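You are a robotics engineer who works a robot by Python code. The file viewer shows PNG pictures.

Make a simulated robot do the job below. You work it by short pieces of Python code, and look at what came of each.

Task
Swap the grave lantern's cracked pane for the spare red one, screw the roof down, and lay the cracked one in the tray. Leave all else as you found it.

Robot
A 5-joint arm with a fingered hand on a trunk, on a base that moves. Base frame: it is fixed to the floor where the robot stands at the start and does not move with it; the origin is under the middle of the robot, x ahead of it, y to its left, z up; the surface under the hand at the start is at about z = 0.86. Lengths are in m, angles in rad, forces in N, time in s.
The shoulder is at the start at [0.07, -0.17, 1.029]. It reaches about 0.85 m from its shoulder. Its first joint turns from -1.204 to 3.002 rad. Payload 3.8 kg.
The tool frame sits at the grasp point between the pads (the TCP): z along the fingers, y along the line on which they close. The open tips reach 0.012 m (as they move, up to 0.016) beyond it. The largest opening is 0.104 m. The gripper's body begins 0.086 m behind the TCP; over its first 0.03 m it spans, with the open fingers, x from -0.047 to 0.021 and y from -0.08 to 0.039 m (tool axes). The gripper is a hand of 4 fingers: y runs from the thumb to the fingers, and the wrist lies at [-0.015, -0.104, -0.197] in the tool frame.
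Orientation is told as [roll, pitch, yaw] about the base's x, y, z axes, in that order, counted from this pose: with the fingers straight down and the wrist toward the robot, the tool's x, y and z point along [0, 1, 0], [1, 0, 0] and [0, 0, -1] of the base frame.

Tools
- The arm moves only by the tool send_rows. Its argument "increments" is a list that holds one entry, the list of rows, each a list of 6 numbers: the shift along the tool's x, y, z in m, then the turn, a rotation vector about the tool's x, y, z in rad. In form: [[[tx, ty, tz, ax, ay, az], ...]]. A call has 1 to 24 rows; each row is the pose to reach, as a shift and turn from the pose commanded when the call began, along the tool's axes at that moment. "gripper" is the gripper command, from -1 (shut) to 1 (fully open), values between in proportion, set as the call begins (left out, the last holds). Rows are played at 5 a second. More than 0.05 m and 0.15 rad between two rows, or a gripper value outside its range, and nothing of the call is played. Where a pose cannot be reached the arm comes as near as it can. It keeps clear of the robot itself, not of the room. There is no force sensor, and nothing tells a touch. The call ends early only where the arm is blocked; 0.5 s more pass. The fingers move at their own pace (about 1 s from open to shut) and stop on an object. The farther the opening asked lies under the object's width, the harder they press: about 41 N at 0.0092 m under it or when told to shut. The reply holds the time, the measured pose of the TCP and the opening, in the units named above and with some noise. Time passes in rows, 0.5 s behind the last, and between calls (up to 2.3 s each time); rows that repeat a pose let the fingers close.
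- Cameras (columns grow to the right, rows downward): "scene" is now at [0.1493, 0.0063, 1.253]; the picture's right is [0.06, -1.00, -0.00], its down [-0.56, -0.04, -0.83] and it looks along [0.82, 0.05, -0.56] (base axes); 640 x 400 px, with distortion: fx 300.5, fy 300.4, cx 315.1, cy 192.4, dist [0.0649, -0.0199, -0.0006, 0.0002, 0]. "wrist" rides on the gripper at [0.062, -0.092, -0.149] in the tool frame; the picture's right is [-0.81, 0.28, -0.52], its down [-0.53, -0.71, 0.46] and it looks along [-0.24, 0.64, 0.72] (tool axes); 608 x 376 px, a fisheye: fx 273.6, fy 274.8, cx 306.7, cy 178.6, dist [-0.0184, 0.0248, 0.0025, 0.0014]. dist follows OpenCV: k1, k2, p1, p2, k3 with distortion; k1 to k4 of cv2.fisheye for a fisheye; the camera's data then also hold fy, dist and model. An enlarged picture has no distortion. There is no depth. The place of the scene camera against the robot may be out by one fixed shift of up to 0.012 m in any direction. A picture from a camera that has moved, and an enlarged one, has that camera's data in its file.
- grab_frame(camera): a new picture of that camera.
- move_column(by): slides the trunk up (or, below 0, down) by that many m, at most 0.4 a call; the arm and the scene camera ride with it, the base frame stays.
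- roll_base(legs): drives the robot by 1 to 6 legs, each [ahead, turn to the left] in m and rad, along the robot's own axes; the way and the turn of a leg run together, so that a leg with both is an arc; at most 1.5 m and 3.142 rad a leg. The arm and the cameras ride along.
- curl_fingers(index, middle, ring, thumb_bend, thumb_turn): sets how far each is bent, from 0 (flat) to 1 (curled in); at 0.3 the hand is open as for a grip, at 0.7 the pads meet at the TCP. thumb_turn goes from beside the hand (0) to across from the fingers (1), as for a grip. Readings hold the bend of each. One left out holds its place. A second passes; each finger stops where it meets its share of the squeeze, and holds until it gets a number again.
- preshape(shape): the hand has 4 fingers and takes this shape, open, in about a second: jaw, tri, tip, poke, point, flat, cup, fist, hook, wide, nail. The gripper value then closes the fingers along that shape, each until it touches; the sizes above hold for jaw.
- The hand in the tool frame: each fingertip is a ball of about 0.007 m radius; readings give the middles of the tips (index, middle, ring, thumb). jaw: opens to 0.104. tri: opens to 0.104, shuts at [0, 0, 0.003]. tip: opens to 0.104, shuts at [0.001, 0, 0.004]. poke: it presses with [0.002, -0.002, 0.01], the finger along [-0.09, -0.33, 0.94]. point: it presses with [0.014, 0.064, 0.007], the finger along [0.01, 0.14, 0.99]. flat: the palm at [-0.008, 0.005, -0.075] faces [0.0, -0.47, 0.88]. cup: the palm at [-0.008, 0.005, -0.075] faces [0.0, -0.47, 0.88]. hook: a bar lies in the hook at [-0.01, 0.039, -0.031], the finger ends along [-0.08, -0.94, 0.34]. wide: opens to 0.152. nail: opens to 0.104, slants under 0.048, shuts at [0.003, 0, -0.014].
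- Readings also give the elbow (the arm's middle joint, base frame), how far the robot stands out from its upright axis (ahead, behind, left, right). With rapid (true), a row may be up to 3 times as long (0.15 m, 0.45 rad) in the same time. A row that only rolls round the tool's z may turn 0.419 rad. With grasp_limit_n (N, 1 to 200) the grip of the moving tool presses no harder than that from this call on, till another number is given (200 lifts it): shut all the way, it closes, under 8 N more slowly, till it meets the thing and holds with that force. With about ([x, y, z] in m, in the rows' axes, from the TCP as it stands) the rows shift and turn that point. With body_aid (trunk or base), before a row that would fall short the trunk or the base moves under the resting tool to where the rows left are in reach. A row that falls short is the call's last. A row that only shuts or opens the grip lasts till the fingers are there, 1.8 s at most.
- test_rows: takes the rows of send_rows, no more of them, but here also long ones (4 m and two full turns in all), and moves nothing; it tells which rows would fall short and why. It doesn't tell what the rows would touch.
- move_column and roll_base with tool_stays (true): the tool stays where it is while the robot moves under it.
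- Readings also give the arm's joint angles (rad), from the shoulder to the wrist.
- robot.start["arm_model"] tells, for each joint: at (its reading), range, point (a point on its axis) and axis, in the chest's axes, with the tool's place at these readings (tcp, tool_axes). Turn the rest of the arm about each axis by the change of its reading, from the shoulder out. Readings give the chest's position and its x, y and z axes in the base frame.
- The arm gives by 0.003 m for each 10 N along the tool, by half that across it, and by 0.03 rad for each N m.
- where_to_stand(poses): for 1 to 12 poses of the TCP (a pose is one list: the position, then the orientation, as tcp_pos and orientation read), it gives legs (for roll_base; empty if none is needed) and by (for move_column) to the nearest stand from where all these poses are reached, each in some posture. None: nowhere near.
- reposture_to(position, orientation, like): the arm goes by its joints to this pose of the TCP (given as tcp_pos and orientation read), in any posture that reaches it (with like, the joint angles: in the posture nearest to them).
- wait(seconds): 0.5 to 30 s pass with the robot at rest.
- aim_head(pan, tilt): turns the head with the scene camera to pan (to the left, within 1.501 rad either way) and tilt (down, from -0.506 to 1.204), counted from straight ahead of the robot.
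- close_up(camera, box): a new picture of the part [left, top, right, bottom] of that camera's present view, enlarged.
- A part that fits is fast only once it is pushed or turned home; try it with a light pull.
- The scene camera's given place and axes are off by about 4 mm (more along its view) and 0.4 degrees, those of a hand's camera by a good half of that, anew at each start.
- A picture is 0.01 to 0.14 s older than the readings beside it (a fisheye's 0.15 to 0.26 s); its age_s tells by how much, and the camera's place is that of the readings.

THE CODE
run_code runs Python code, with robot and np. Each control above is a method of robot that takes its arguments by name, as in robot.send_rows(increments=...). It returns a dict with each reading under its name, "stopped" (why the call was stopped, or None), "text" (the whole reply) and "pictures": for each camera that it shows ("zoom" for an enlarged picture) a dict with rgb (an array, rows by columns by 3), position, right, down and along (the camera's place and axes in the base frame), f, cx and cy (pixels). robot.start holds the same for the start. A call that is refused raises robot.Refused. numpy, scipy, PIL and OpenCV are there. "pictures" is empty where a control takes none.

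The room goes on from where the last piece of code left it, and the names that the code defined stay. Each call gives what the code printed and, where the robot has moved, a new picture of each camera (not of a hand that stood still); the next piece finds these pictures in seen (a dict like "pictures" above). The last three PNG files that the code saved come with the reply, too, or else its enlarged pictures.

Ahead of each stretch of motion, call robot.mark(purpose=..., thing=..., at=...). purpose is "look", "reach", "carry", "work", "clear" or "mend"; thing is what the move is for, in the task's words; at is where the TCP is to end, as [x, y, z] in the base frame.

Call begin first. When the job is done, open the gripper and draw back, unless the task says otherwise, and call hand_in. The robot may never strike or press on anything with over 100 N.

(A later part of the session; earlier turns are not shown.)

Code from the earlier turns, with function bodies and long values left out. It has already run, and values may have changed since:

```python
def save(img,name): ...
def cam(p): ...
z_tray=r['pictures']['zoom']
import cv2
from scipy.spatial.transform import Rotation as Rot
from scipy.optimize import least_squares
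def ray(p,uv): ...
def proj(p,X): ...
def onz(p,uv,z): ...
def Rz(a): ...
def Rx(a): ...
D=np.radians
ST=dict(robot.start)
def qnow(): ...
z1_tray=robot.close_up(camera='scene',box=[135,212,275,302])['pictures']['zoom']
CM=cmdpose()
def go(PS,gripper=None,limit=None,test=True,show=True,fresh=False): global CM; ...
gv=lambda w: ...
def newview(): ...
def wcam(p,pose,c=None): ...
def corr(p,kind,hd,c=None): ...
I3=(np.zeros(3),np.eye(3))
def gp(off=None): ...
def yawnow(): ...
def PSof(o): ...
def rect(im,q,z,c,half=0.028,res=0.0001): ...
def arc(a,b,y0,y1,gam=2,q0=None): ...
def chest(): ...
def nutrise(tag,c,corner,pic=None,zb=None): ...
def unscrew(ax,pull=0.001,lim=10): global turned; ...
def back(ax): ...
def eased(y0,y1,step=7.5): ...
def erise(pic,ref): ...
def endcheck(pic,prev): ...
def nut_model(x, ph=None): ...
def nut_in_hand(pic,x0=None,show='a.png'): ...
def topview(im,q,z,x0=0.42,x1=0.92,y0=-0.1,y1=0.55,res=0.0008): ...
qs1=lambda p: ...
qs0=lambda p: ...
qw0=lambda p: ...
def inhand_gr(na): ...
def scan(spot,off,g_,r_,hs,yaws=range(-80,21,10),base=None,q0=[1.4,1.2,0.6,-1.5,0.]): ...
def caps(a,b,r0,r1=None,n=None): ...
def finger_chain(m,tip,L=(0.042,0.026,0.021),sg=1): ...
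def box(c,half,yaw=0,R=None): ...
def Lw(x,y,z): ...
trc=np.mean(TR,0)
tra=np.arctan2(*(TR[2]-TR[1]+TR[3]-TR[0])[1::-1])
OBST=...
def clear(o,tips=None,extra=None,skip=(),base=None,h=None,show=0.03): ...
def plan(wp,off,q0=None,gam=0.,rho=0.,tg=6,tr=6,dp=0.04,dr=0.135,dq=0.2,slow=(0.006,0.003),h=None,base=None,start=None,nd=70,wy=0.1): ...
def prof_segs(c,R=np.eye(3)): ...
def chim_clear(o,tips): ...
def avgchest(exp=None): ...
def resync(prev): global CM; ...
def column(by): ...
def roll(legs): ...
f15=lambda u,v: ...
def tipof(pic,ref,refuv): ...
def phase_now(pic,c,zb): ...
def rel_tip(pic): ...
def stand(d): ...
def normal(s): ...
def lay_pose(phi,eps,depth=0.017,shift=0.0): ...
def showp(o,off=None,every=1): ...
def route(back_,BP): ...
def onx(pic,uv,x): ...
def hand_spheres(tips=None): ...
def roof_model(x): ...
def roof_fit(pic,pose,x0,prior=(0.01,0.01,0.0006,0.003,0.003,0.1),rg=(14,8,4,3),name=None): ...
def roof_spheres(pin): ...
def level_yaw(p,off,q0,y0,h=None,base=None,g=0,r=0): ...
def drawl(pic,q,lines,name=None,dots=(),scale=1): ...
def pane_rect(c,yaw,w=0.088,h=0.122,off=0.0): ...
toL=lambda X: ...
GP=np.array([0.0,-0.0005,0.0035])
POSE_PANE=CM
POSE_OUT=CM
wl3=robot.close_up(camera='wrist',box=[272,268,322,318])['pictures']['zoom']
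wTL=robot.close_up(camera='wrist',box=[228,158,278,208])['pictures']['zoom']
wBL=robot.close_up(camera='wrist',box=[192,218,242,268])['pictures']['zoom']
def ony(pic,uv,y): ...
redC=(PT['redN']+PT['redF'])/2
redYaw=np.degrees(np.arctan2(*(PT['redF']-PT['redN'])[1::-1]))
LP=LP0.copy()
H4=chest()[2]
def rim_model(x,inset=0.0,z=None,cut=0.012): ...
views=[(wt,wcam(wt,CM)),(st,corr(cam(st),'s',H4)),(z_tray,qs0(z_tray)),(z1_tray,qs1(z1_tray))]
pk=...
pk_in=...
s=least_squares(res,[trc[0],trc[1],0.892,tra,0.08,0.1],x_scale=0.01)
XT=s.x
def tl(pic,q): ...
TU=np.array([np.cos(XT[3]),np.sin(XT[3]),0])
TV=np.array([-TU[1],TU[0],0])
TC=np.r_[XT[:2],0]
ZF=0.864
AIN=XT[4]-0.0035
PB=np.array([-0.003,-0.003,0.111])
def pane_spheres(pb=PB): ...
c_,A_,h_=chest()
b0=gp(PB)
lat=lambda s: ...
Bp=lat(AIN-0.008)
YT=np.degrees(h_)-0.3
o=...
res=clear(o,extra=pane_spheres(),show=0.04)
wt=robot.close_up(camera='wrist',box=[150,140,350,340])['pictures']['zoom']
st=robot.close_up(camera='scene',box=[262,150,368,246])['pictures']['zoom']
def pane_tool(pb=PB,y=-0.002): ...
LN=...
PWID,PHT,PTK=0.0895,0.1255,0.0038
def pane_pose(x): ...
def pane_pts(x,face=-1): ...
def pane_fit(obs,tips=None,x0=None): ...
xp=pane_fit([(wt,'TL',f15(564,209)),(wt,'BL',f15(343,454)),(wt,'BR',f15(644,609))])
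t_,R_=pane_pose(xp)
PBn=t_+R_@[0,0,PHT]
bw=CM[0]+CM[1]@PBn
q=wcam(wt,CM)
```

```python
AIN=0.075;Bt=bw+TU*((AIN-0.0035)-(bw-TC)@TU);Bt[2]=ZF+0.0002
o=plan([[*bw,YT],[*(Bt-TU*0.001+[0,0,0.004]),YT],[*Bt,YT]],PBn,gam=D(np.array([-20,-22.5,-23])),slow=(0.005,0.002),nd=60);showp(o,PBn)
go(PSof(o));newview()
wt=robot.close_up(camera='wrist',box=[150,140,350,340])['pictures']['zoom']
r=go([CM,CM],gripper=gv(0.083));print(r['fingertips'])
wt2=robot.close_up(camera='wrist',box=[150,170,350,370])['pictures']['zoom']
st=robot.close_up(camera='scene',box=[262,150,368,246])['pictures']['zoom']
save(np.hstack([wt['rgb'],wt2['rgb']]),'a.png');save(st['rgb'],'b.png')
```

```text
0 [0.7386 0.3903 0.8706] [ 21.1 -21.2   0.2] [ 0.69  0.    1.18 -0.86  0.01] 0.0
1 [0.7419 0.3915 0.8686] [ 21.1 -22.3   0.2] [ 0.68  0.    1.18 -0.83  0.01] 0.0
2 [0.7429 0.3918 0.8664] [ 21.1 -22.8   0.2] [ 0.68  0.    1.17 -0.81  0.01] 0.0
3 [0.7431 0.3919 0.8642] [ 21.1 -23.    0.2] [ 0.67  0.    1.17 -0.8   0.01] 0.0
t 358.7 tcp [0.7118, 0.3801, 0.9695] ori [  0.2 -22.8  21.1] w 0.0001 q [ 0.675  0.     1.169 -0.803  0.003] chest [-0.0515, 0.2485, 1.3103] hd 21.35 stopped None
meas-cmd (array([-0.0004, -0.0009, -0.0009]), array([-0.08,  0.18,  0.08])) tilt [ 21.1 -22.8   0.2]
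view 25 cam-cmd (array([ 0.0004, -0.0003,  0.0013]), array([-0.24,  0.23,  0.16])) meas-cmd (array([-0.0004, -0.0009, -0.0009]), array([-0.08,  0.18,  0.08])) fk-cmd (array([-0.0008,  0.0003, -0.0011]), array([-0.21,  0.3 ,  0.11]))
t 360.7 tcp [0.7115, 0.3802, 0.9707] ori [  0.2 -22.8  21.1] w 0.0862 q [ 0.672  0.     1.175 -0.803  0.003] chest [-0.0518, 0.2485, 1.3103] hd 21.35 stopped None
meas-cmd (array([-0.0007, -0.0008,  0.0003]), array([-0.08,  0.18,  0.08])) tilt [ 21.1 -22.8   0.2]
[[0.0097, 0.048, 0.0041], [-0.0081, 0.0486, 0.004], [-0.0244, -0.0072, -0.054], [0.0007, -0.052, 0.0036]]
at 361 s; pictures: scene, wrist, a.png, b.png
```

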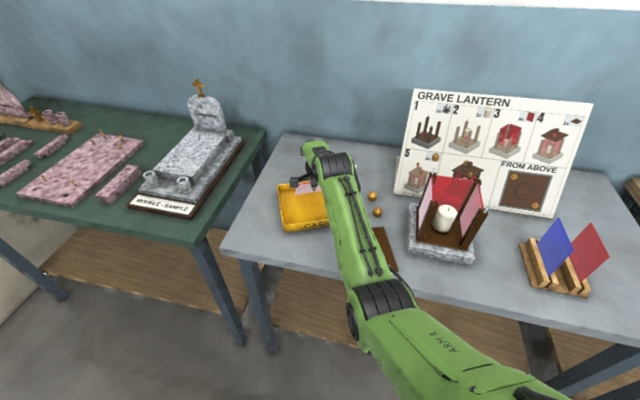

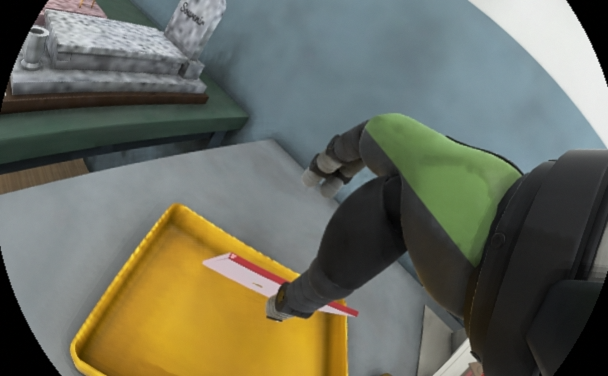

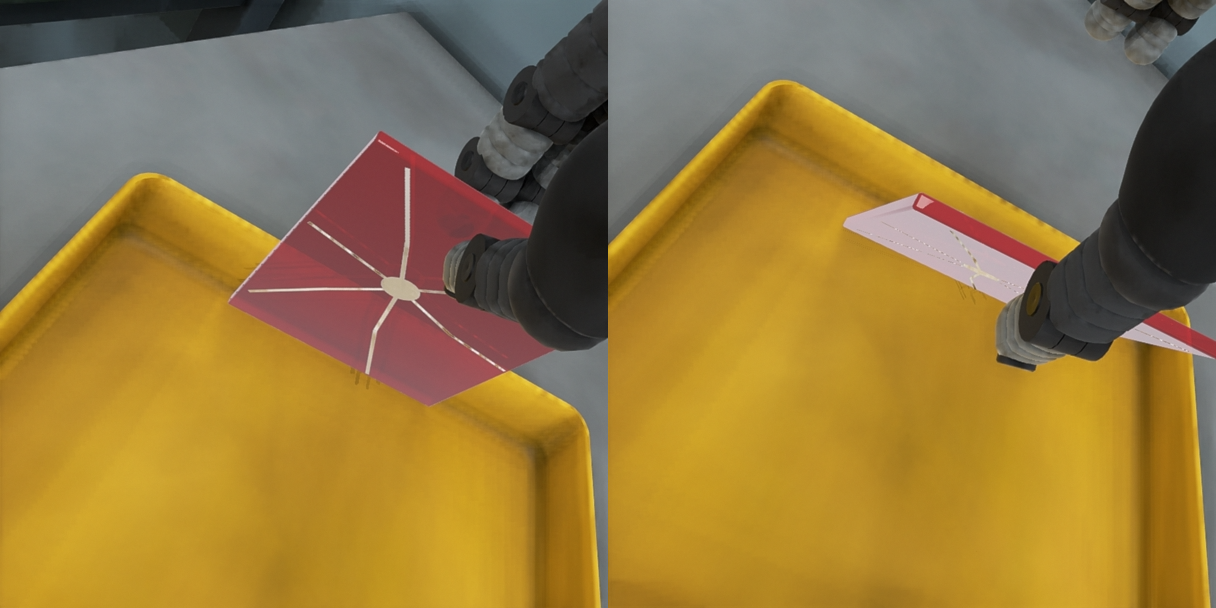

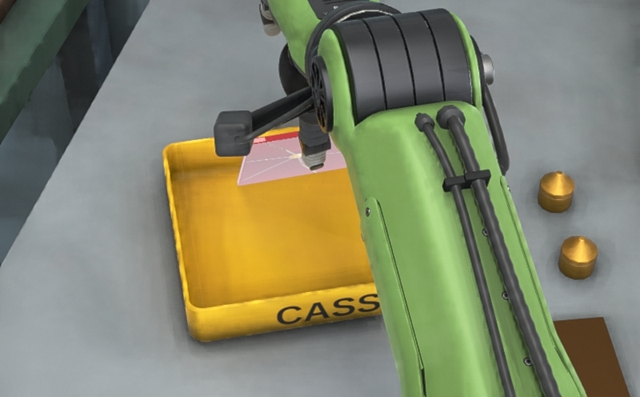

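```python
import inspect
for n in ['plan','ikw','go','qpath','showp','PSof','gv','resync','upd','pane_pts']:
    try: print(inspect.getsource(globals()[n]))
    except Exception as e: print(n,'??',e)
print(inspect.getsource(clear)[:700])
print(CM, ST['fingertips'], qnow(), chest())
```

```text
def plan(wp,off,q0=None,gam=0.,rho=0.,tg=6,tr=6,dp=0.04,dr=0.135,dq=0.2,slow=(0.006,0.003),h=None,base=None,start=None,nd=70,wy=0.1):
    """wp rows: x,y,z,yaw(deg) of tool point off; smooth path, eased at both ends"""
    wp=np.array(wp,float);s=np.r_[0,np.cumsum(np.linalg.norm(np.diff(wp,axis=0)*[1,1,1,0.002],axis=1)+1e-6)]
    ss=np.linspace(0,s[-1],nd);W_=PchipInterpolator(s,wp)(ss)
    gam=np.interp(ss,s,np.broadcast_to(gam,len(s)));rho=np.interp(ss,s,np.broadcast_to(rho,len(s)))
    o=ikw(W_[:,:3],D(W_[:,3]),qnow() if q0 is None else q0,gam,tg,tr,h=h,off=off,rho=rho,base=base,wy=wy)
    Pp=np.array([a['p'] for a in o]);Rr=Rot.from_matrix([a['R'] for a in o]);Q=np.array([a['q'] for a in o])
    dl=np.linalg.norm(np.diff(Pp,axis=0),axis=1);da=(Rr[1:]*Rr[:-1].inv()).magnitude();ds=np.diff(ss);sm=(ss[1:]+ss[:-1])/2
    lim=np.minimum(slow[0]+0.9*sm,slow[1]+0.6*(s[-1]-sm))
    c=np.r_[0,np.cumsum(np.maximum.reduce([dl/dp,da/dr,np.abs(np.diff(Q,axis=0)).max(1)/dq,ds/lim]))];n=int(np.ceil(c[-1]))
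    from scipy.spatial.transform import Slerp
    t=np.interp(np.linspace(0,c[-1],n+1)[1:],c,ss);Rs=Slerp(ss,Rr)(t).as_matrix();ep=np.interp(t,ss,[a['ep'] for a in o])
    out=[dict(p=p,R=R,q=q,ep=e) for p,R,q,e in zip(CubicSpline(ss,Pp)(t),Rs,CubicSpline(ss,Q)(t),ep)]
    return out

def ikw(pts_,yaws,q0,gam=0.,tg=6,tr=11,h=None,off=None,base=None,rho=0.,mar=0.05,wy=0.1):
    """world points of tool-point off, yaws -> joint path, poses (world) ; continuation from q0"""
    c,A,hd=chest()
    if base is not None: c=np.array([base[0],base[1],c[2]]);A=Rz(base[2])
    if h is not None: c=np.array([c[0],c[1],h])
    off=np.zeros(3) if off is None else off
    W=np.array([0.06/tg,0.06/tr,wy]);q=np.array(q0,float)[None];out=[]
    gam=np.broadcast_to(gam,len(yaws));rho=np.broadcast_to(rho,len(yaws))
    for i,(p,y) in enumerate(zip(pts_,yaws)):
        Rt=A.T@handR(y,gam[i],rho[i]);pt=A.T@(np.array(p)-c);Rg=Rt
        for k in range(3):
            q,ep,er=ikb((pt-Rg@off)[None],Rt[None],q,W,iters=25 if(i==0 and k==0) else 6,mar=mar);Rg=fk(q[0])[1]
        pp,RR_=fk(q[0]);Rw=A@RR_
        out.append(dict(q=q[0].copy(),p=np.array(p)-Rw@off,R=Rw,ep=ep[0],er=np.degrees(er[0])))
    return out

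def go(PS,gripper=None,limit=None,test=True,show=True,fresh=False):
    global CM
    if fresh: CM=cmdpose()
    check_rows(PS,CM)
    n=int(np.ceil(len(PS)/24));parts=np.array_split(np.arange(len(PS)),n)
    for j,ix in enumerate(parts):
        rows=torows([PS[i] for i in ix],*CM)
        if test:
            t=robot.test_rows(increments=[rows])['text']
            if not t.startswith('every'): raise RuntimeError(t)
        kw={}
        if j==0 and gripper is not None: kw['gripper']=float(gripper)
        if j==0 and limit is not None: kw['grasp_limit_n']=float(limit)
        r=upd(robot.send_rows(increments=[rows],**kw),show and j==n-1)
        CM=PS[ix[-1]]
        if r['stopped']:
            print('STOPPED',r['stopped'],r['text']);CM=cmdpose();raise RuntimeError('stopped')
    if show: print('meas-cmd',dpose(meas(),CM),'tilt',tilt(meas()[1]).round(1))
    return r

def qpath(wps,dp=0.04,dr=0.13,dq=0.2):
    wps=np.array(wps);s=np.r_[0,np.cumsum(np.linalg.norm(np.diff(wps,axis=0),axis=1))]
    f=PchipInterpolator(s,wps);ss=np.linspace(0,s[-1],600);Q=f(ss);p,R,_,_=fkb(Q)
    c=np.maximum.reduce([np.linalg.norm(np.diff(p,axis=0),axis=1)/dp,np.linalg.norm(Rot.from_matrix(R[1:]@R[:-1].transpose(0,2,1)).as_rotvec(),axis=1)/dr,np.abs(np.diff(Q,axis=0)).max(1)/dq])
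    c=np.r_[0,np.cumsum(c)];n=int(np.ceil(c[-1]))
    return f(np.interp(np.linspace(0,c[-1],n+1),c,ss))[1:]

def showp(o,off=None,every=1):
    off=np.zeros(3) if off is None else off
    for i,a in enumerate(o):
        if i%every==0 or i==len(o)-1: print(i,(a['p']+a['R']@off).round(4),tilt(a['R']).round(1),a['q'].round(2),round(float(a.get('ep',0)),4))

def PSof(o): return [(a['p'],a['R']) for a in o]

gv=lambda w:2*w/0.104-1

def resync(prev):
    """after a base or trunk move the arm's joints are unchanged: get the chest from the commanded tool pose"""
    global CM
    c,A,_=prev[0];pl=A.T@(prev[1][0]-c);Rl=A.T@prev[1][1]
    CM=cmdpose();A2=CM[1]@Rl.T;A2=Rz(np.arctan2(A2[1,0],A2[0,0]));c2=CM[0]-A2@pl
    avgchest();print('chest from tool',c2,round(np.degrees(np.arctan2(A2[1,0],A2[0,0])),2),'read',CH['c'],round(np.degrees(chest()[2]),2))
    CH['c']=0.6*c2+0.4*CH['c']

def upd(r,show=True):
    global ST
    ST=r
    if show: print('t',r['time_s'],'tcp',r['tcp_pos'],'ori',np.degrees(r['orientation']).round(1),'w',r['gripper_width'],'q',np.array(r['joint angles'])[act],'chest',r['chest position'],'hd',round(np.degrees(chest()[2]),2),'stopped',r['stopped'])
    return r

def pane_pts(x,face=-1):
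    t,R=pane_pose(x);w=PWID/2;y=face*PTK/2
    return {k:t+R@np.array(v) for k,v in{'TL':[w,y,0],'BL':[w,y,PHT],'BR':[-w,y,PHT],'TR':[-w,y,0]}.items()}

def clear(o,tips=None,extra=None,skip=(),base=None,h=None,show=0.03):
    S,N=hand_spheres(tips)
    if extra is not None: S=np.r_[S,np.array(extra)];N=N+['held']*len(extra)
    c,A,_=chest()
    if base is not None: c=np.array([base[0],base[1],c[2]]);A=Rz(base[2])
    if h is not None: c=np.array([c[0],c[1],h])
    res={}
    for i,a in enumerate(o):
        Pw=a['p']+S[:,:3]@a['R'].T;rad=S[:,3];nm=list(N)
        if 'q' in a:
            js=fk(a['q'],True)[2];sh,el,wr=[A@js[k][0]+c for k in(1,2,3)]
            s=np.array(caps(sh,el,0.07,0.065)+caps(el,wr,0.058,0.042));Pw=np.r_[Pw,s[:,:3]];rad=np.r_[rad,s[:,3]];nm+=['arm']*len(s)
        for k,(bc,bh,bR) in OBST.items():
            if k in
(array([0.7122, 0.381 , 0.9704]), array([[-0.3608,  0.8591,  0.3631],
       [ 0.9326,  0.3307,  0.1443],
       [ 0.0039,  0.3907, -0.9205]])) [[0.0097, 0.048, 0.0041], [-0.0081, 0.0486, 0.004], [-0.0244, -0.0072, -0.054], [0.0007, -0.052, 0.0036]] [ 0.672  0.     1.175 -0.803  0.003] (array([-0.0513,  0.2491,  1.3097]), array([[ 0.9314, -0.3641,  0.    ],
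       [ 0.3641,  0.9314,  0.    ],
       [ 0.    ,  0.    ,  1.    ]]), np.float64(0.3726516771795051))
at 361 s; pictures: none, as the robot has not moved
```

```python
w0=robot.grab_frame(camera='wrist')['pictures']['wrist'];save(cv2.resize(w0['rgb'],None,fx=2,fy=2,interpolation=cv2.INTER_CUBIC),'w0.png')
s0=robot.grab_frame(camera='scene')['pictures']['scene'];save(cv2.resize(s0['rgb'],None,fx=2,fy=2,interpolation=cv2.INTER_CUBIC),'s0.png')
wt3=robot.close_up(camera='wrist',box=[150,170,350,370])['pictures']['zoom'];save(wt3['rgb'],'wt3.png')
```

```text
at 361 s; pictures: w0.png, s0.png, wt3.png
```

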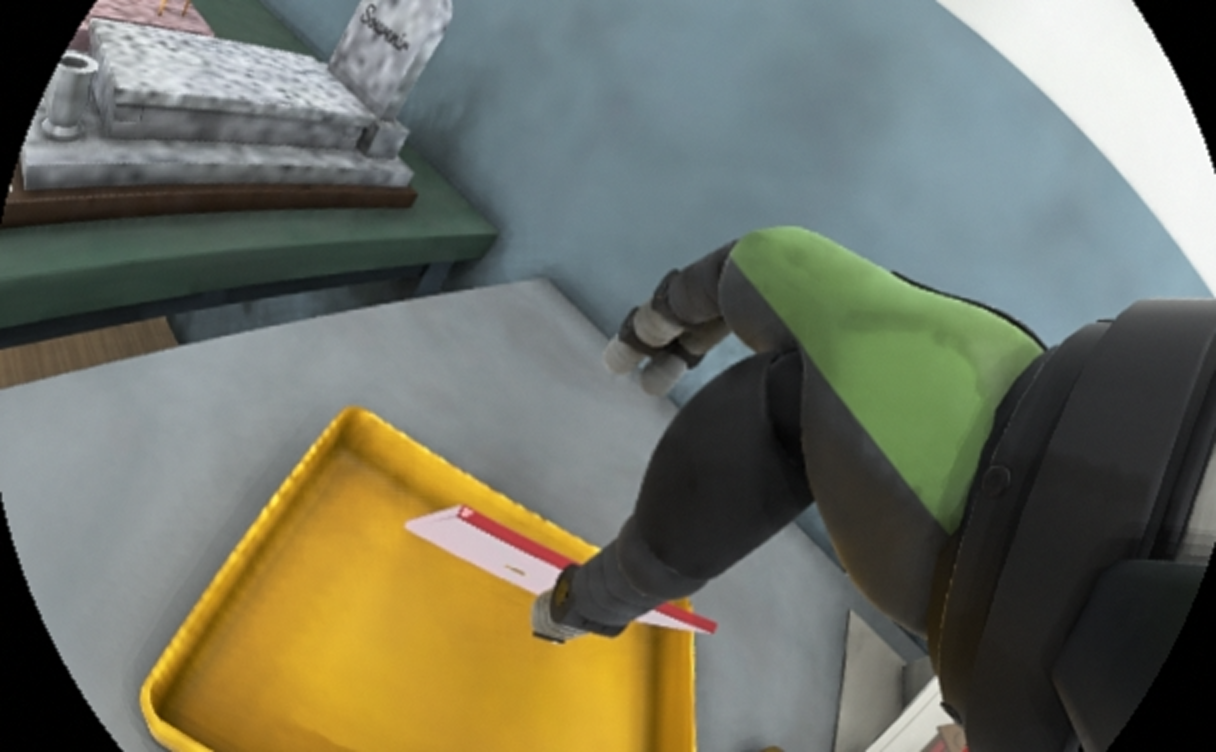

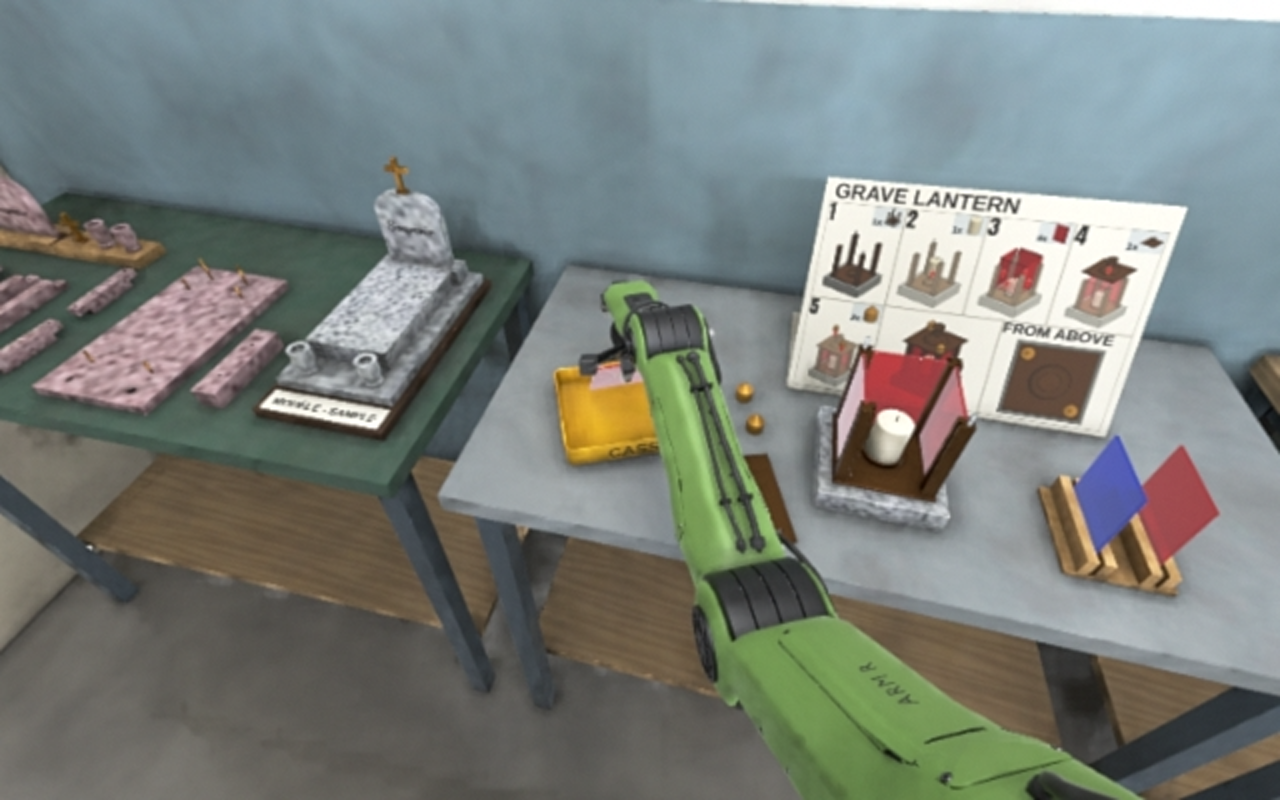

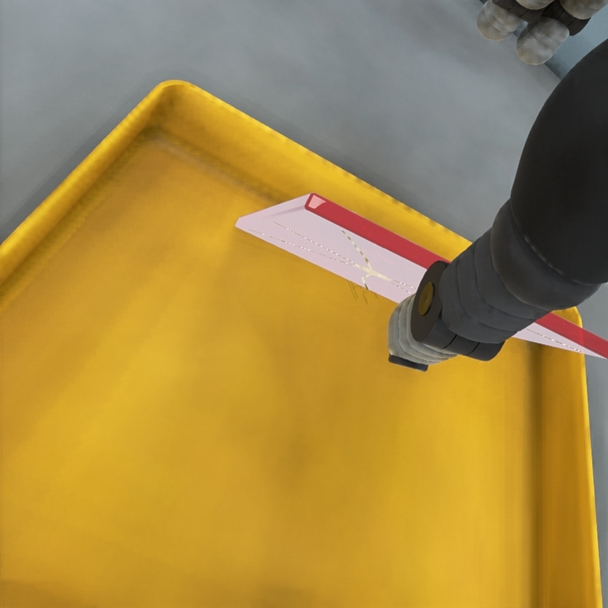

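```python
cw=wcam(wt3,CM)
toT=lambda X:np.array([(X-XT[:3]*[1,1,0])@TU,(X-XT[:3]*[1,1,0])@TV,X[2]]) 
XT3=np.array([XT[0],XT[1],0.])
toT=lambda X:np.array([(X-XT3)@TU,(X-XT3)@TV,X[2]])
for nm,uv,z in [('foot-left',(235,224),0.864),('floor far-left corner',(150,132),0.864),('floor far edge',(240,186),0.864),('floor right edge',(527,450),0.864),('floor right edge2',(527,560),0.864),('rim far-left',(175,80),0.8937),('rim far',(400,200),0.8937),('rim right',(592,450),0.8937)]:
    print(nm,toT(onz(cw,uv,z)).round(4))
print('Bt',toT(Bt).round(4))
tp=np.array(ST['fingertips']);th=CM[0]+CM[1]@tp[3];print('thumb',toT(th).round(4))
# top-left corner at distance PHT from the foot
F=onz(cw,(235,224),0.864);o,d=ray(cw,(306,205))
from scipy.optimize import brentq
ts=np.linspace(0.05,0.3,200);dd=[np.linalg.norm(o+d*t-F)-PHT for t in ts];i=np.where(np.diff(np.sign(dd)))[0];print([toT(o+d*ts[k]).round(4) for k in i])
print({k:v[:2] for k,v in OBST.items() if 'tray' in k.lower()})
```

```text
foot-left [0.0582 0.0495 0.864 ]
floor far-left corner [0.0774 0.0959 0.864 ]
floor far edge [0.0749 0.0554 0.864 ]
floor right edge [ 0.0287 -0.0916  0.864 ]
floor right edge2 [-0.0056 -0.0921  0.864 ]
rim far-left [0.0777 0.0973 0.8937]
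rim far [ 0.081  -0.0018  0.8937]
rim right [ 0.0201 -0.0985  0.8937]
Bt [0.0715 0.0052 0.8642]
thumb [-0.0078  0.005   0.9467]
[array([-0.0118,  0.0466,  0.9689])]
{'trayN': (array([0.6042, 0.3367, 0.8767]), array([0.0018, 0.0986, 0.017 ])), 'trayF': (array([0.7509, 0.3892, 0.8767]), array([0.0018, 0.0986, 0.017 ])), 'trayL': (array([0.6444, 0.4558, 0.8767]), array([0.0779, 0.0018, 0.017 ])), 'trayR': (array([0.7108, 0.2702, 0.8767]), array([0.0779, 0.0018, 0.017 ])), 'trayB': (array([0.6776, 0.363 , 0.862 ]), array([0.0797, 0.1003, 0.002 ]))}
at 361 s; pictures: none, as the robot has not moved
```

```python
tp=np.array(ST['fingertips']);TH=tp[3]
cth=finger_chain([0.004,-0.04,-0.098],TH,L=(0.052,0.033,0.0226),sg=-1);print(np.array(cth).round(4))
d_=np.array(cth[3])-np.array(cth[2]);print('distal angle from tool z',np.degrees(np.arctan2(d_[1],d_[2])))
d_=np.array(cth[2])-np.array(cth[1]);print('middle angle from tool z',np.degrees(np.arctan2(d_[1],d_[2])))
th0=gp(TH);u0=toT(th0)
hdir=np.array([np.cos(D(YT)),np.sin(D(YT)),0.])
def TW(u,z): 
    p=th0+hdir*(u-u0[0])/(hdir@TU);return [p[0],p[1],z,YT]
wpA=[TW(u0[0],u0[2]),TW(-0.019,0.932),TW(-0.029,0.916)];gA=[-23,-20,-16]
oA=plan(wpA,TH,gam=D(np.array(gA)),dp=0.008,slow=(0.005,0.003));showp(oA,TH);clear(oA)
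wpB=[TW(-0.029,0.916),TW(-0.040,0.902),TW(-0.049,0.887),TW(-0.054,0.880),TW(-0.0605,0.879)];gB=[-16,-12,-8,-4,-1]
oB=plan(wpB,TH,q0=oA[-1]['q'],gam=D(np.array(gB)),dp=0.007,slow=(0.005,0.003));showp(oB,TH);clear(oB)
```

```text
[[ 0.004  -0.04   -0.098 ]
 [ 0.0024 -0.0611 -0.0505]
 [ 0.0015 -0.0603 -0.0175]
 [ 0.0007 -0.052   0.0035]]
distal angle from tool z 21.68677868280025
middle angle from tool z 1.3877025124510876
0 [0.6647 0.3636 0.9417] [ 21.1 -21.9   0.2] [ 0.67  0.    1.17 -0.81  0.01] 0.0
1 [0.6608 0.362  0.9361] [ 21.1 -20.8   0.2] [ 0.66  0.    1.17 -0.82  0.01] 0.0
2 [0.6571 0.3606 0.9304] [ 21.1 -19.6   0.2] [ 0.66  0.    1.16 -0.84  0.01] 0.0
3 [0.6536 0.3593 0.9247] [ 21.1 -18.1   0.2] [ 0.66  0.    1.15 -0.85  0.01] 0.0
4 [0.6505 0.3581 0.9193] [ 21.1 -16.8   0.2] [ 0.66  0.    1.14 -0.86  0.01] 0.0
5 [0.6488 0.3574 0.916 ] [ 21.1 -16.    0.2] [ 0.66  0.    1.13 -0.87  0.01] 0.0
clear {}
0 [0.6451 0.356  0.9115] [ 21.1 -14.7   0.2] [ 0.66  0.    1.12 -0.88  0.01] 0.0
1 [0.6416 0.3547 0.9067] [ 21.1 -13.3   0.2] [ 0.67  0.    1.11 -0.9   0.01] 0.0
2 [0.6383 0.3534 0.9017] [ 21.1 -11.9   0.2] [ 0.67  0.    1.1  -0.91  0.01] 0.0
3 [0.6354 0.3523 0.8967] [ 21.1 -10.6   0.2] [ 0.67  0.    1.08 -0.92  0.01] 0.0
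4 [0.6327 0.3512 0.8915] [21.1 -9.2  0.2] [ 0.68  0.    1.06 -0.93  0.01] 0.0
5 [0.6298 0.3501 0.8865] [21.1 -7.8  0.2] [ 0.68  0.    1.04 -0.94  0.01] 0.0
6 [0.6274 0.3492 0.882 ] [21.1 -5.6  0.2] [ 0.7   0.    1.   -0.96  0.01] 0.0
7 [0.6234 0.3476 0.8794] [21.1 -2.8  0.2] [ 0.72  0.    0.96 -0.99  0.01] 0.0
8 [0.6194 0.3461 0.879 ] [21.1 -1.   0.2] [ 0.73  0.    0.95 -1.02  0.01] 0.0
clear {'table': (0.0121, 'thumb', 8), 'trayN': (-0.0026, 'thumb', 8), 'trayF': (0.0193, 'finger1', 5), 'trayB': (0.0081, 'thumb', 8)}
at 361 s; pictures: none, as the robot has not moved
```

```python
robot.mark(purpose='carry',thing='cracked pane',at=[0.672,0.366,0.885])
wpA=[TW(u0[0],u0[2]),TW(-0.020,0.932),TW(-0.031,0.916),TW(-0.039,0.902)];gA=[-23,-20,-16,-11]
oA=plan(wpA,TH,gam=D(np.array(gA)),dp=0.008,slow=(0.005,0.003));clear(oA)
go(PSof(oA))
wt4=robot.close_up(camera='wrist',box=[150,150,390,376])['pictures']['zoom'];save(wt4['rgb'],'wt4.png')
```

```text
clear {'trayN': (0.0251, 'thumb', 8), 'trayF': (0.0246, 'finger1', 8)}
t 363.6 tcp [0.6863, 0.3698, 0.9153] ori [  0.2 -11.2  21.1] w 0.0835 q [ 0.681  0.     1.077 -0.916  0.005] chest [-0.0518, 0.2485, 1.3103] hd 21.35 stopped None
meas-cmd (array([-0.0004, -0.0014, -0.0002]), array([ 0.05, -0.23,  0.08])) tilt [ 21.1 -11.2   0.2]
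at 364 s; pictures: scene, wrist, wt4.png
```

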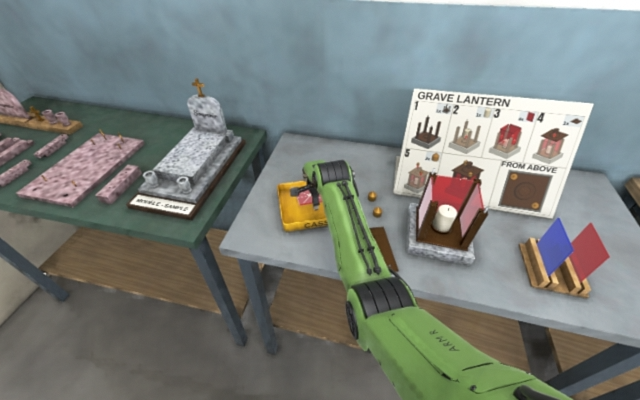

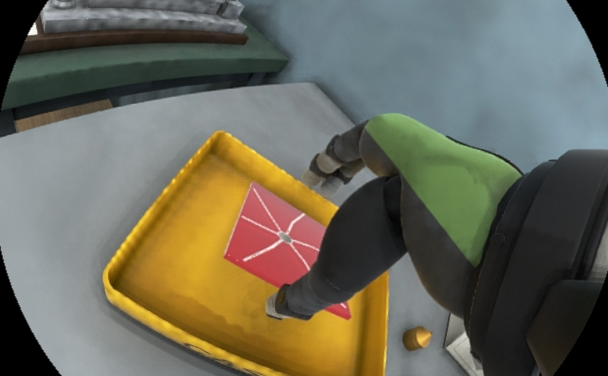

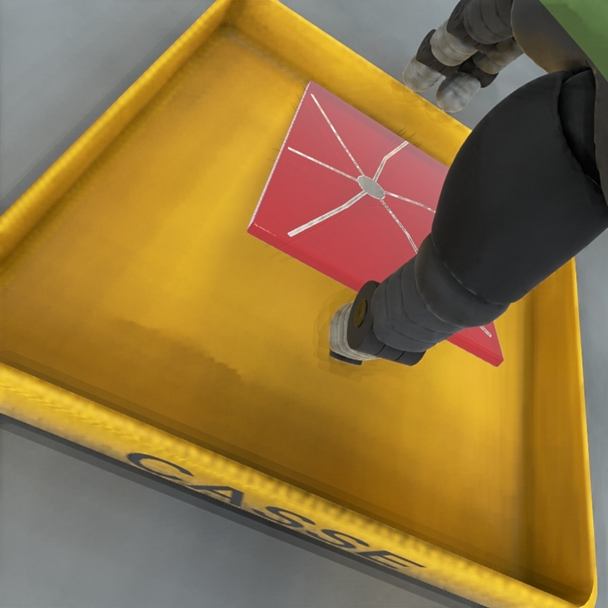

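```python
def lean(pic,fl,tl,tr=None):
    cw=wcam(pic,CM)
    F=onz(cw,fl,0.867);print('foot-left (upper face)',toT(F).round(4))
    def f(x):
        u,v,th,ya=x;R=Rz(np.arctan2(TU[1],TU[0])+ya);o=XT3+u*TU+v*TV+[0,0,0.864]
        e=R@np.array([-np.cos(th),0,np.sin(th)]);n=R@np.array([np.sin(th),0,np.cos(th)]);w=R[:,1]*PWID/2
        P=[o+w+n*PTK,o+w+e*PHT]+([o-w+e*PHT] if tr else [])
        return (proj(cw,P)-np.array([fl,tl]+([tr] if tr else []))).ravel()
    s=least_squares(f,[0.07,0.005,0.5,0]);u,v,th,ya=s.x
    print('foot u,v',round(u,4),round(v,4),'elev',np.degrees(th).round(1),'yaw',np.degrees(ya).round(1),'top u,z',round(u-PHT*np.cos(th),4),round(0.864+PHT*np.sin(th),4),'res',s.fun.round(1))
    return s.x
lean(wt4,(309,82),(247,231),(501,367))
cw=wcam(wt4,CM)
for nm,uv,z in [('floor far-left corner',(222,25),0.864),('floor far edge',(290,66),0.864),('floor right edge',(517,450),0.864),('rim near in',(300,484),0.8937),('rim near',(200,440),0.8937),('rim far',(400,84),0.8937)]:
    print(nm,toT(onz(cw,uv,z)).round(4))
print('thumb',toT(gp(TH)).round(4),[toT(CM[0]+CM[1]@np.array(c)).round(4) for c in cth],ST['fingertips'])
```

```text
foot-left (upper face) [0.0749 0.0478 0.867 ]
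foot u,v 0.0789 0.0043 elev 24.5 yaw 0.5 top u,z -0.0353 0.916 res [ 1.8 -8.4 -2.5 -0.2  4.6  2.5]
floor far-left corner [0.0789 0.0965 0.864 ]
floor far edge [0.0803 0.0595 0.864 ]
floor right edge [-0.0325 -0.0926  0.864 ]
rim near in [-0.0746  0.0035  0.8937]
rim near [-0.0744  0.0312  0.8937]
rim far [0.0798 0.0122 0.8937]
thumb [-0.039   0.0042  0.902 ] [array([-0.0467,  0.007 ,  1.004 ]), array([-0.0583,  0.0053,  0.9534]), array([-0.0512,  0.0047,  0.9211]), array([-0.039 ,  0.0042,  0.9021])] [[0.0097, 0.048, 0.0041], [-0.0081, 0.0486, 0.004], [-0.0244, -0.0072, -0.054], [-0.0003, -0.0509, 0.0029]]
at 364 s; pictures: none, as the robot has not moved
```

```python
za=robot.close_up(camera='wrist',box=[210,165,290,245])['pictures']['zoom'];save(za['rgb'],'za.png')
zb=robot.close_up(camera='wrist',box=[205,235,305,335])['pictures']['zoom'];save(zb['rgb'],'zb.png')
zc=robot.close_up(camera='wrist',box=[290,265,390,365])['pictures']['zoom'];save(zc['rgb'],'zc.png')
```

```text
at 364 s; pictures: za.png, zb.png, zc.png
```

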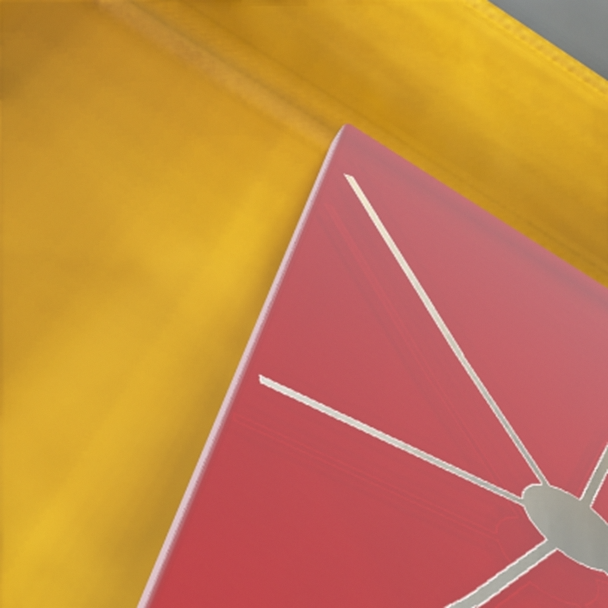

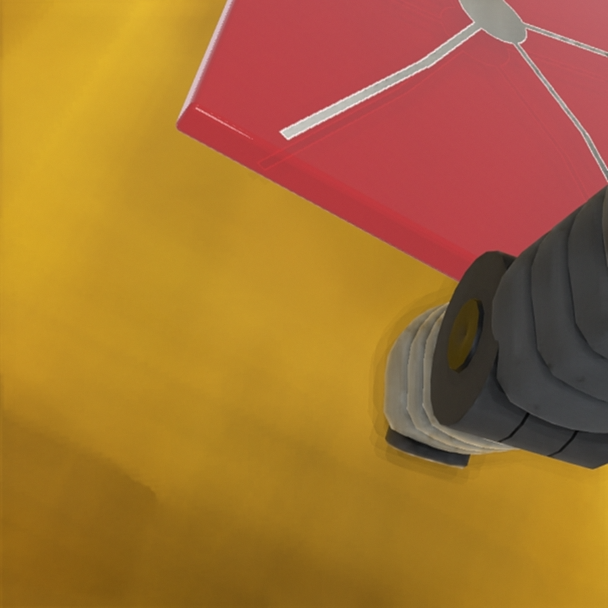

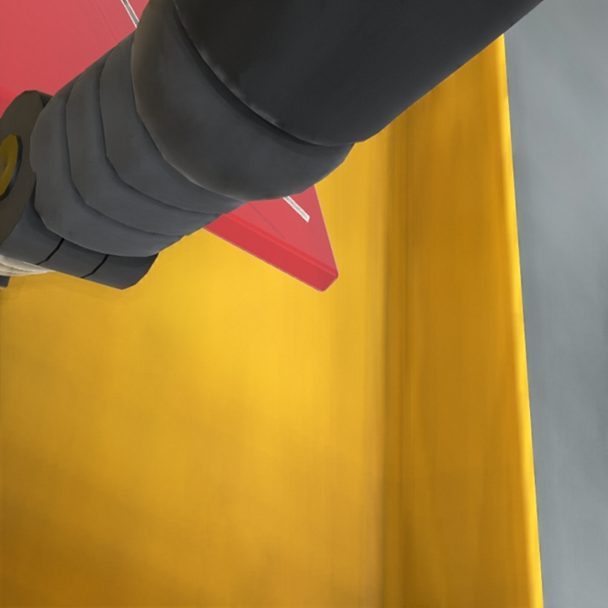

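```python
def lean6(obs,x0=(0.075,0.005,0.45,0,0.864,0)):
    def pts(x):
        u,v,th,ya,z,ro=x;R=Rz(np.arctan2(TU[1],TU[0])+ya)@Rx(ro);o=XT3+u*TU+v*TV+[0,0,z]
        e=R@np.array([-np.cos(th),0,np.sin(th)]);n=R@np.array([np.sin(th),0,np.cos(th)]);w=R[:,1]*PWID/2
        return dict(FLu=o+w+n*PTK,FRu=o-w+n*PTK,TLl=o+w+e*PHT,TLu=o+w+e*PHT+n*PTK,TRl=o-w+e*PHT,TRu=o-w+e*PHT+n*PTK)
    def f(x):
        P=pts(x);return np.r_[np.concatenate([proj(wcam(p,CM),P[k])[0]-uv for p,k,uv in obs]),x[5]/0.005,(x[4]-0.864)/0.002]
    s=least_squares(f,x0);u,v,th,ya,z,ro=s.x
    print('foot u,v,z',round(u,4),round(v,4),round(z,4),'elev',np.degrees(th).round(1),'yaw',np.degrees(ya).round(1),'top u,z',round(u-PHT*np.cos(th),4),round(z+PHT*np.sin(th),4),'res',s.fun.round(1))
    return s.x
lean6([(za,'FLu',(347,122)),(zb,'TLl',(176,126)),(zb,'TLu',(195,102)),(zc,'TRu',(341,276)),(zc,'TRl',(324,293))])
cw=wcam(za,CM)
print('wall foot',toT(onz(cw,(330,135),0.864)).round(4),toT(onz(cw,(150,20),0.864)).round(4))
im=drawl(zb,wcam(zb,I3),[],dots=[np.array(c) for c in cth]+[np.array(ST['fingertips'][3])]);save(im,'zb2.png')
```

```text
foot u,v,z 0.0813 0.0019 0.8578 elev 24.8 yaw -0.1 top u,z -0.0326 0.9105 res [ 0.1 -0.2  0.2  0.8 -0.3 -0.7  0.4 -0.9 -0.2  0.9  0.3 -3.1]
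wall foot [0.0763 0.048  0.864 ] [0.0764 0.075  0.864 ]
at 364 s; pictures: zb2.png
```

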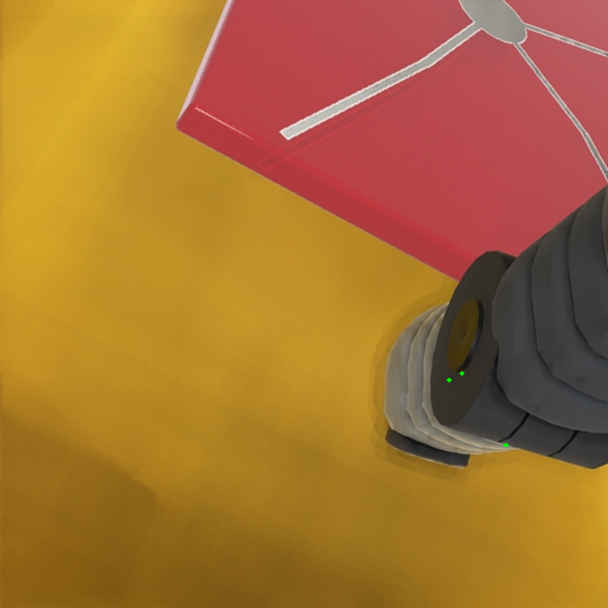

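```python
wpB=[TW(-0.039,0.902),TW(-0.0455,0.891),TW(-0.0505,0.8815),TW(-0.054,0.879),TW(-0.0575,0.8805)];gB=[-11,-7.5,-4,-2,-1]
oB=plan(wpB,TH,gam=D(np.array(gB)),dp=0.006,slow=(0.005,0.002));showp(oB,TH);clear(oB)
go(PSof(oB))
wt5=robot.close_up(camera='wrist',box=[170,150,396,376])['pictures']['zoom'];save(wt5['rgb'],'wt5.png')
```

```text
0 [0.6373 0.353  0.8982] [21.1 -9.8  0.2] [ 0.69  0.    1.06 -0.93  0.01] 0.0
1 [0.6352 0.3522 0.8944] [21.1 -8.6  0.2] [ 0.7   0.    1.04 -0.94  0.01] 0.0
2 [0.6332 0.3514 0.8906] [21.1 -7.4  0.2] [ 0.7   0.    1.02 -0.95  0.01] 0.0
3 [0.6315 0.3508 0.8868] [21.1 -6.   0.2] [ 0.71  0.    0.99 -0.95  0.01] 0.0
4 [0.6298 0.3501 0.8831] [21.1 -4.7  0.2] [ 0.73  0.    0.96 -0.96  0.01] 0.0
5 [0.6272 0.3491 0.8799] [21.1 -3.   0.2] [ 0.74  0.    0.93 -0.97  0.01] 0.0
6 [0.6242 0.3479 0.8792] [21.1 -1.6  0.2] [ 0.75  0.    0.92 -0.99  0.01] 0.0
7 [0.6222 0.3472 0.8805] [21.1 -1.   0.2] [ 0.75  0.    0.93 -1.01  0.01] 0.0
clear {'table': (0.0129, 'thumb', 6), 'trayN': (0.0009, 'thumb', 7), 'trayF': (0.0166, 'finger1', 3), 'trayB': (0.0089, 'thumb', 6)}
t 365.5 tcp [0.67, 0.3662, 0.8838] ori [ 0.4 -1.2 21. ] w 0.086 q [ 0.744 -0.002  0.932 -1.009  0.009] chest [-0.0518, 0.2485, 1.3103] hd 21.35 stopped None
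meas-cmd (array([-0.0009,  0.001 , -0.0012]), array([ 0.29, -0.11, -0.02])) tilt [21.  -1.2  0.4]
at 366 s; pictures: scene, wrist, wt5.png
```

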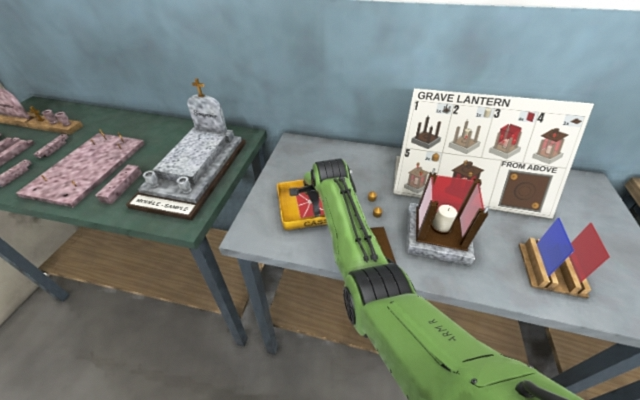

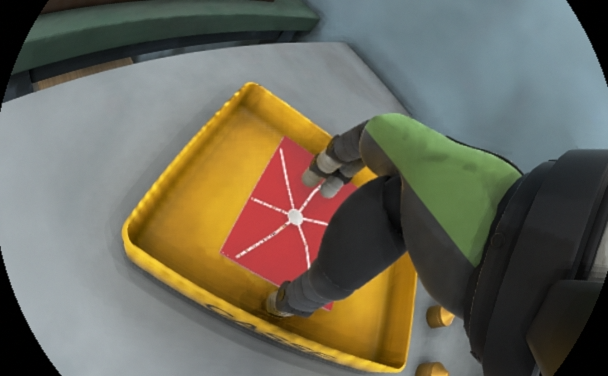

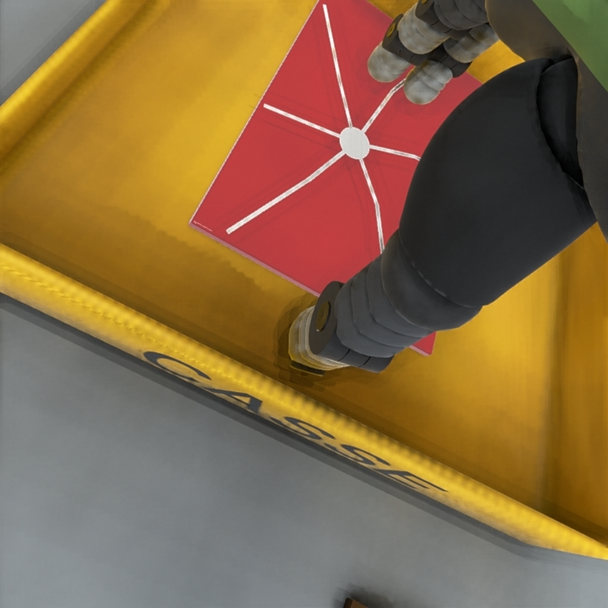

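```python
cw=wcam(wt5,CM)
A_=onz(cw,(189,223),0.864);B_=onz(cw,(431,356),0.864);print(toT(A_).round(4),toT(B_).round(4),np.linalg.norm(A_-B_))
g=seen['wrist'];print(toT(onz(wcam(g,CM),(283.5,136),0.8675)).round(4))
print('red',redC,redYaw,GP,LP, POSE_PANE, POSE_OUT)
print({k:(v[0].round(3),v[1].round(3)) for k,v in OBST.items()})
```

```text
[-0.0397  0.047   0.864 ] [-0.0399 -0.0439  0.864 ] 0.09090905115330762
[0.0784 0.0478 0.8675]
red [ 0.5616 -0.2464  0.989 ] -5.095693571763766 [ 0.     -0.0005  0.0035] [ 0.6223  0.0276 -0.0959  0.0676  1.0297  0.0505  0.029   0.0601] (array([0.5732, 0.0341, 1.0085]), array([[ 0.0958,  0.9954,  0.0003],
       [ 0.9954, -0.0958,  0.0033],
       [ 0.0033,  0.    , -1.    ]])) (array([0.5732, 0.0341, 1.1445]), array([[ 0.0958,  0.9954,  0.0003],
       [ 0.9954, -0.0958,  0.0033],
       [ 0.0033, -0.    , -1.    ]]))
{'table': (array([0.738, 0.032, 0.84 ]), array([0.28, 0.53, 0.02])), 'stone': (array([0.623, 0.028, 0.876]), array([0.074, 0.074, 0.016])), 'body': (array([0.622, 0.028, 0.958]), array([0.059, 0.059, 0.068])), 'board': (array([ 0.83 , -0.086,  0.995]), array([0.003, 0.213, 0.153])), 'wall': (array([ 1.055, -0.098,  1.2  ]), array([0.05, 2.  , 1.2 ])), 'rack': (array([ 0.57 , -0.221,  0.878]), array([0.067, 0.056, 0.019])), 'blue': (array([ 0.566, -0.187,  0.928]), array([0.044, 0.002, 0.06 ])), 'red': (array([ 0.561, -0.247,  0.928]), array([0.044, 0.002, 0.06 ])), 'bench': (array([ 0.629, -1.012,  0.89 ]), array([0.33, 0.5 , 0.03])), 'trayN': (array([0.604, 0.337, 0.877]), array([0.002, 0.099, 0.017])), 'trayF': (array([0.751, 0.389, 0.877]), array([0.002, 0.099, 0.017])), 'trayL': (array([0.644, 0.456, 0.877]), array([0.078, 0.002, 0.017])), 'trayR': (array([0.711, 0.27 , 0.877]), array([0.078, 0.002, 0.017])), 'nutFL':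 (array([0.736, 0.198, 0.874]), array([0.012, 0.012, 0.015])), 'studFL': (array([0.677, 0.073, 1.036]), array([0.003, 0.003, 0.007])), 'studNR': (array([ 0.568, -0.018,  1.036]), array([0.003, 0.003, 0.007])), 'nutNR': (array([0.676, 0.181, 0.875]), array([0.012, 0.012, 0.015])), 'roofT': (array([0.548, 0.212, 0.862]), array([0.068, 0.068, 0.002])), 'chimT': (array([0.548, 0.212, 0.893]), array([0.02 , 0.02 , 0.031])), 'trayB': (array([0.678, 0.363, 0.862]), array([0.08 , 0.1  , 0.002]))}
at 366 s; pictures: none, as the robot has not moved
```

```python
za=robot.close_up(camera='wrist',box=[255,115,315,175])['pictures']['zoom'];save(za['rgb'],'za.png')
zb=robot.close_up(camera='wrist',box=[205,225,285,305])['pictures']['zoom'];save(zb['rgb'],'zb.png')
zc=robot.close_up(camera='wrist',box=[295,275,355,335])['pictures']['zoom'];save(zc['rgb'],'zc.png')
```

```text
at 366 s; pictures: za.png, zb.png, zc.png
```

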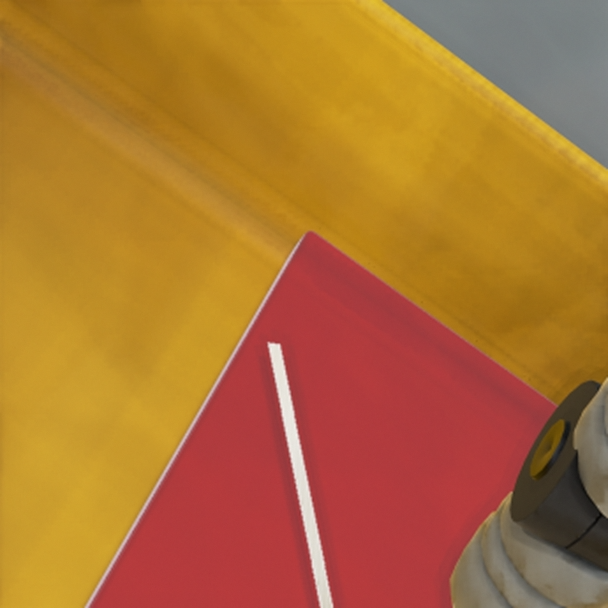

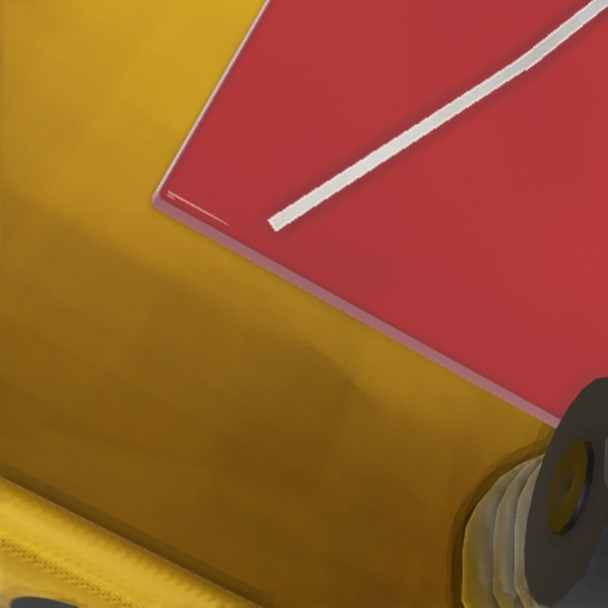

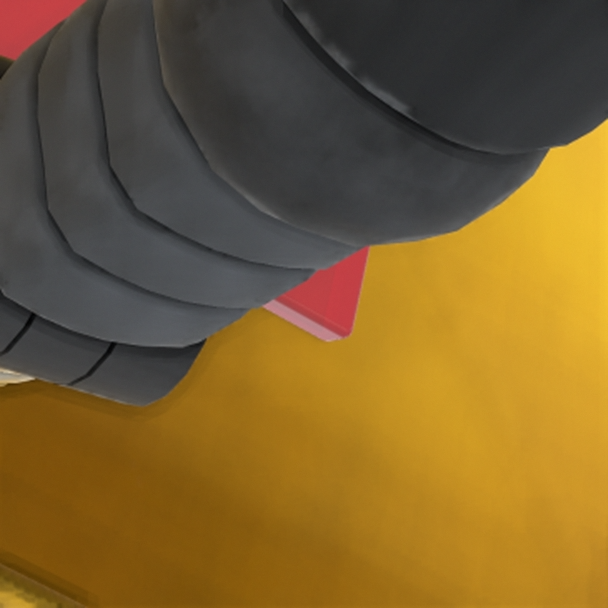

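```python
def linedist(c,P0,P1,uv):
    a,b=proj(c,[P0,P1]);d=(b-a)/np.linalg.norm(b-a);return (np.array(uv)-a)@np.array([-d[1],d[0]])
def f(x,fixth=None):
    u,v,th,ya,Wd,Ht=x;z=0.864
    if fixth is not None: th=fixth
    R=Rz(np.arctan2(TU[1],TU[0])+ya);o=XT3+u*TU+v*TV+[0,0,z]
    e=R@np.array([-np.cos(th),0,np.sin(th)]);n=R@np.array([np.sin(th),0,np.cos(th)]);w=R[:,1]*Wd/2
    P=dict(FLu=o+w+n*PTK,FRu=o-w+n*PTK,TLl=o+w+e*Ht,TLu=o+w+e*Ht+n*PTK,TRl=o-w+e*Ht,TRu=o-w+e*Ht+n*PTK)
    ca,cb,cc=[wcam(p,CM) for p in(za,zb,zc)]
    return np.r_[proj(ca,P['FLu'])[0]-(309,229),proj(cb,P['TLu'])[0]-(160,190),proj(cb,P['TLl'])[0]-(150,205),proj(cc,P['TRu'])[0]-(351,337),proj(cc,P['TRl'])[0]-(331,344),linedist(ca,P['FLu'],P['FRu'],(550,404)),linedist(cc,P['TRu'],P['FRu'],(369,247))]
for ft in(None,0.,D(3),D(6)):
    s=least_squares(f,[0.078,0.002,0.02,0,0.089,0.12],kwargs=dict(fixth=ft));print(ft,s.x.round(4),np.degrees(s.x[2:4]).round(1),s.fun.round(1))
```

```text
None [ 0.0795  0.0036  0.0326 -0.0052  0.0867  0.1215] [ 1.9 -0.3] [-0.7  0.6  1.3  1.3 -1.  -1.5  2.6  0.4 -4.9 -0.7  1.  -2.3]
0.0 [ 0.0796  0.0023  1.2081 -0.0036  0.0889  0.1201] [69.2 -0.2] [ 0.5  1.6 -0.2  2.5 -1.6 -1.7  2.1  0.4 -4.5 -2.4  1.2 -3.2]
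0.05235987755982989 [ 0.0793  0.0043 -0.489  -0.0063  0.0853  0.1224] [-28.   -0.4] [-1.5  0.   2.3  0.5 -0.7 -1.3  2.9  0.5 -5.2  0.4  0.8 -1.7]
0.10471975511965978 [ 0.0791  0.0064  1.2076 -0.0092  0.0817  0.1251] [69.2 -0.5] [-3.6 -1.6  4.9 -1.7  0.2 -1.   3.8  0.5 -6.1  3.3  0.4 -0.1]
at 366 s; pictures: none, as the robot has not moved
```

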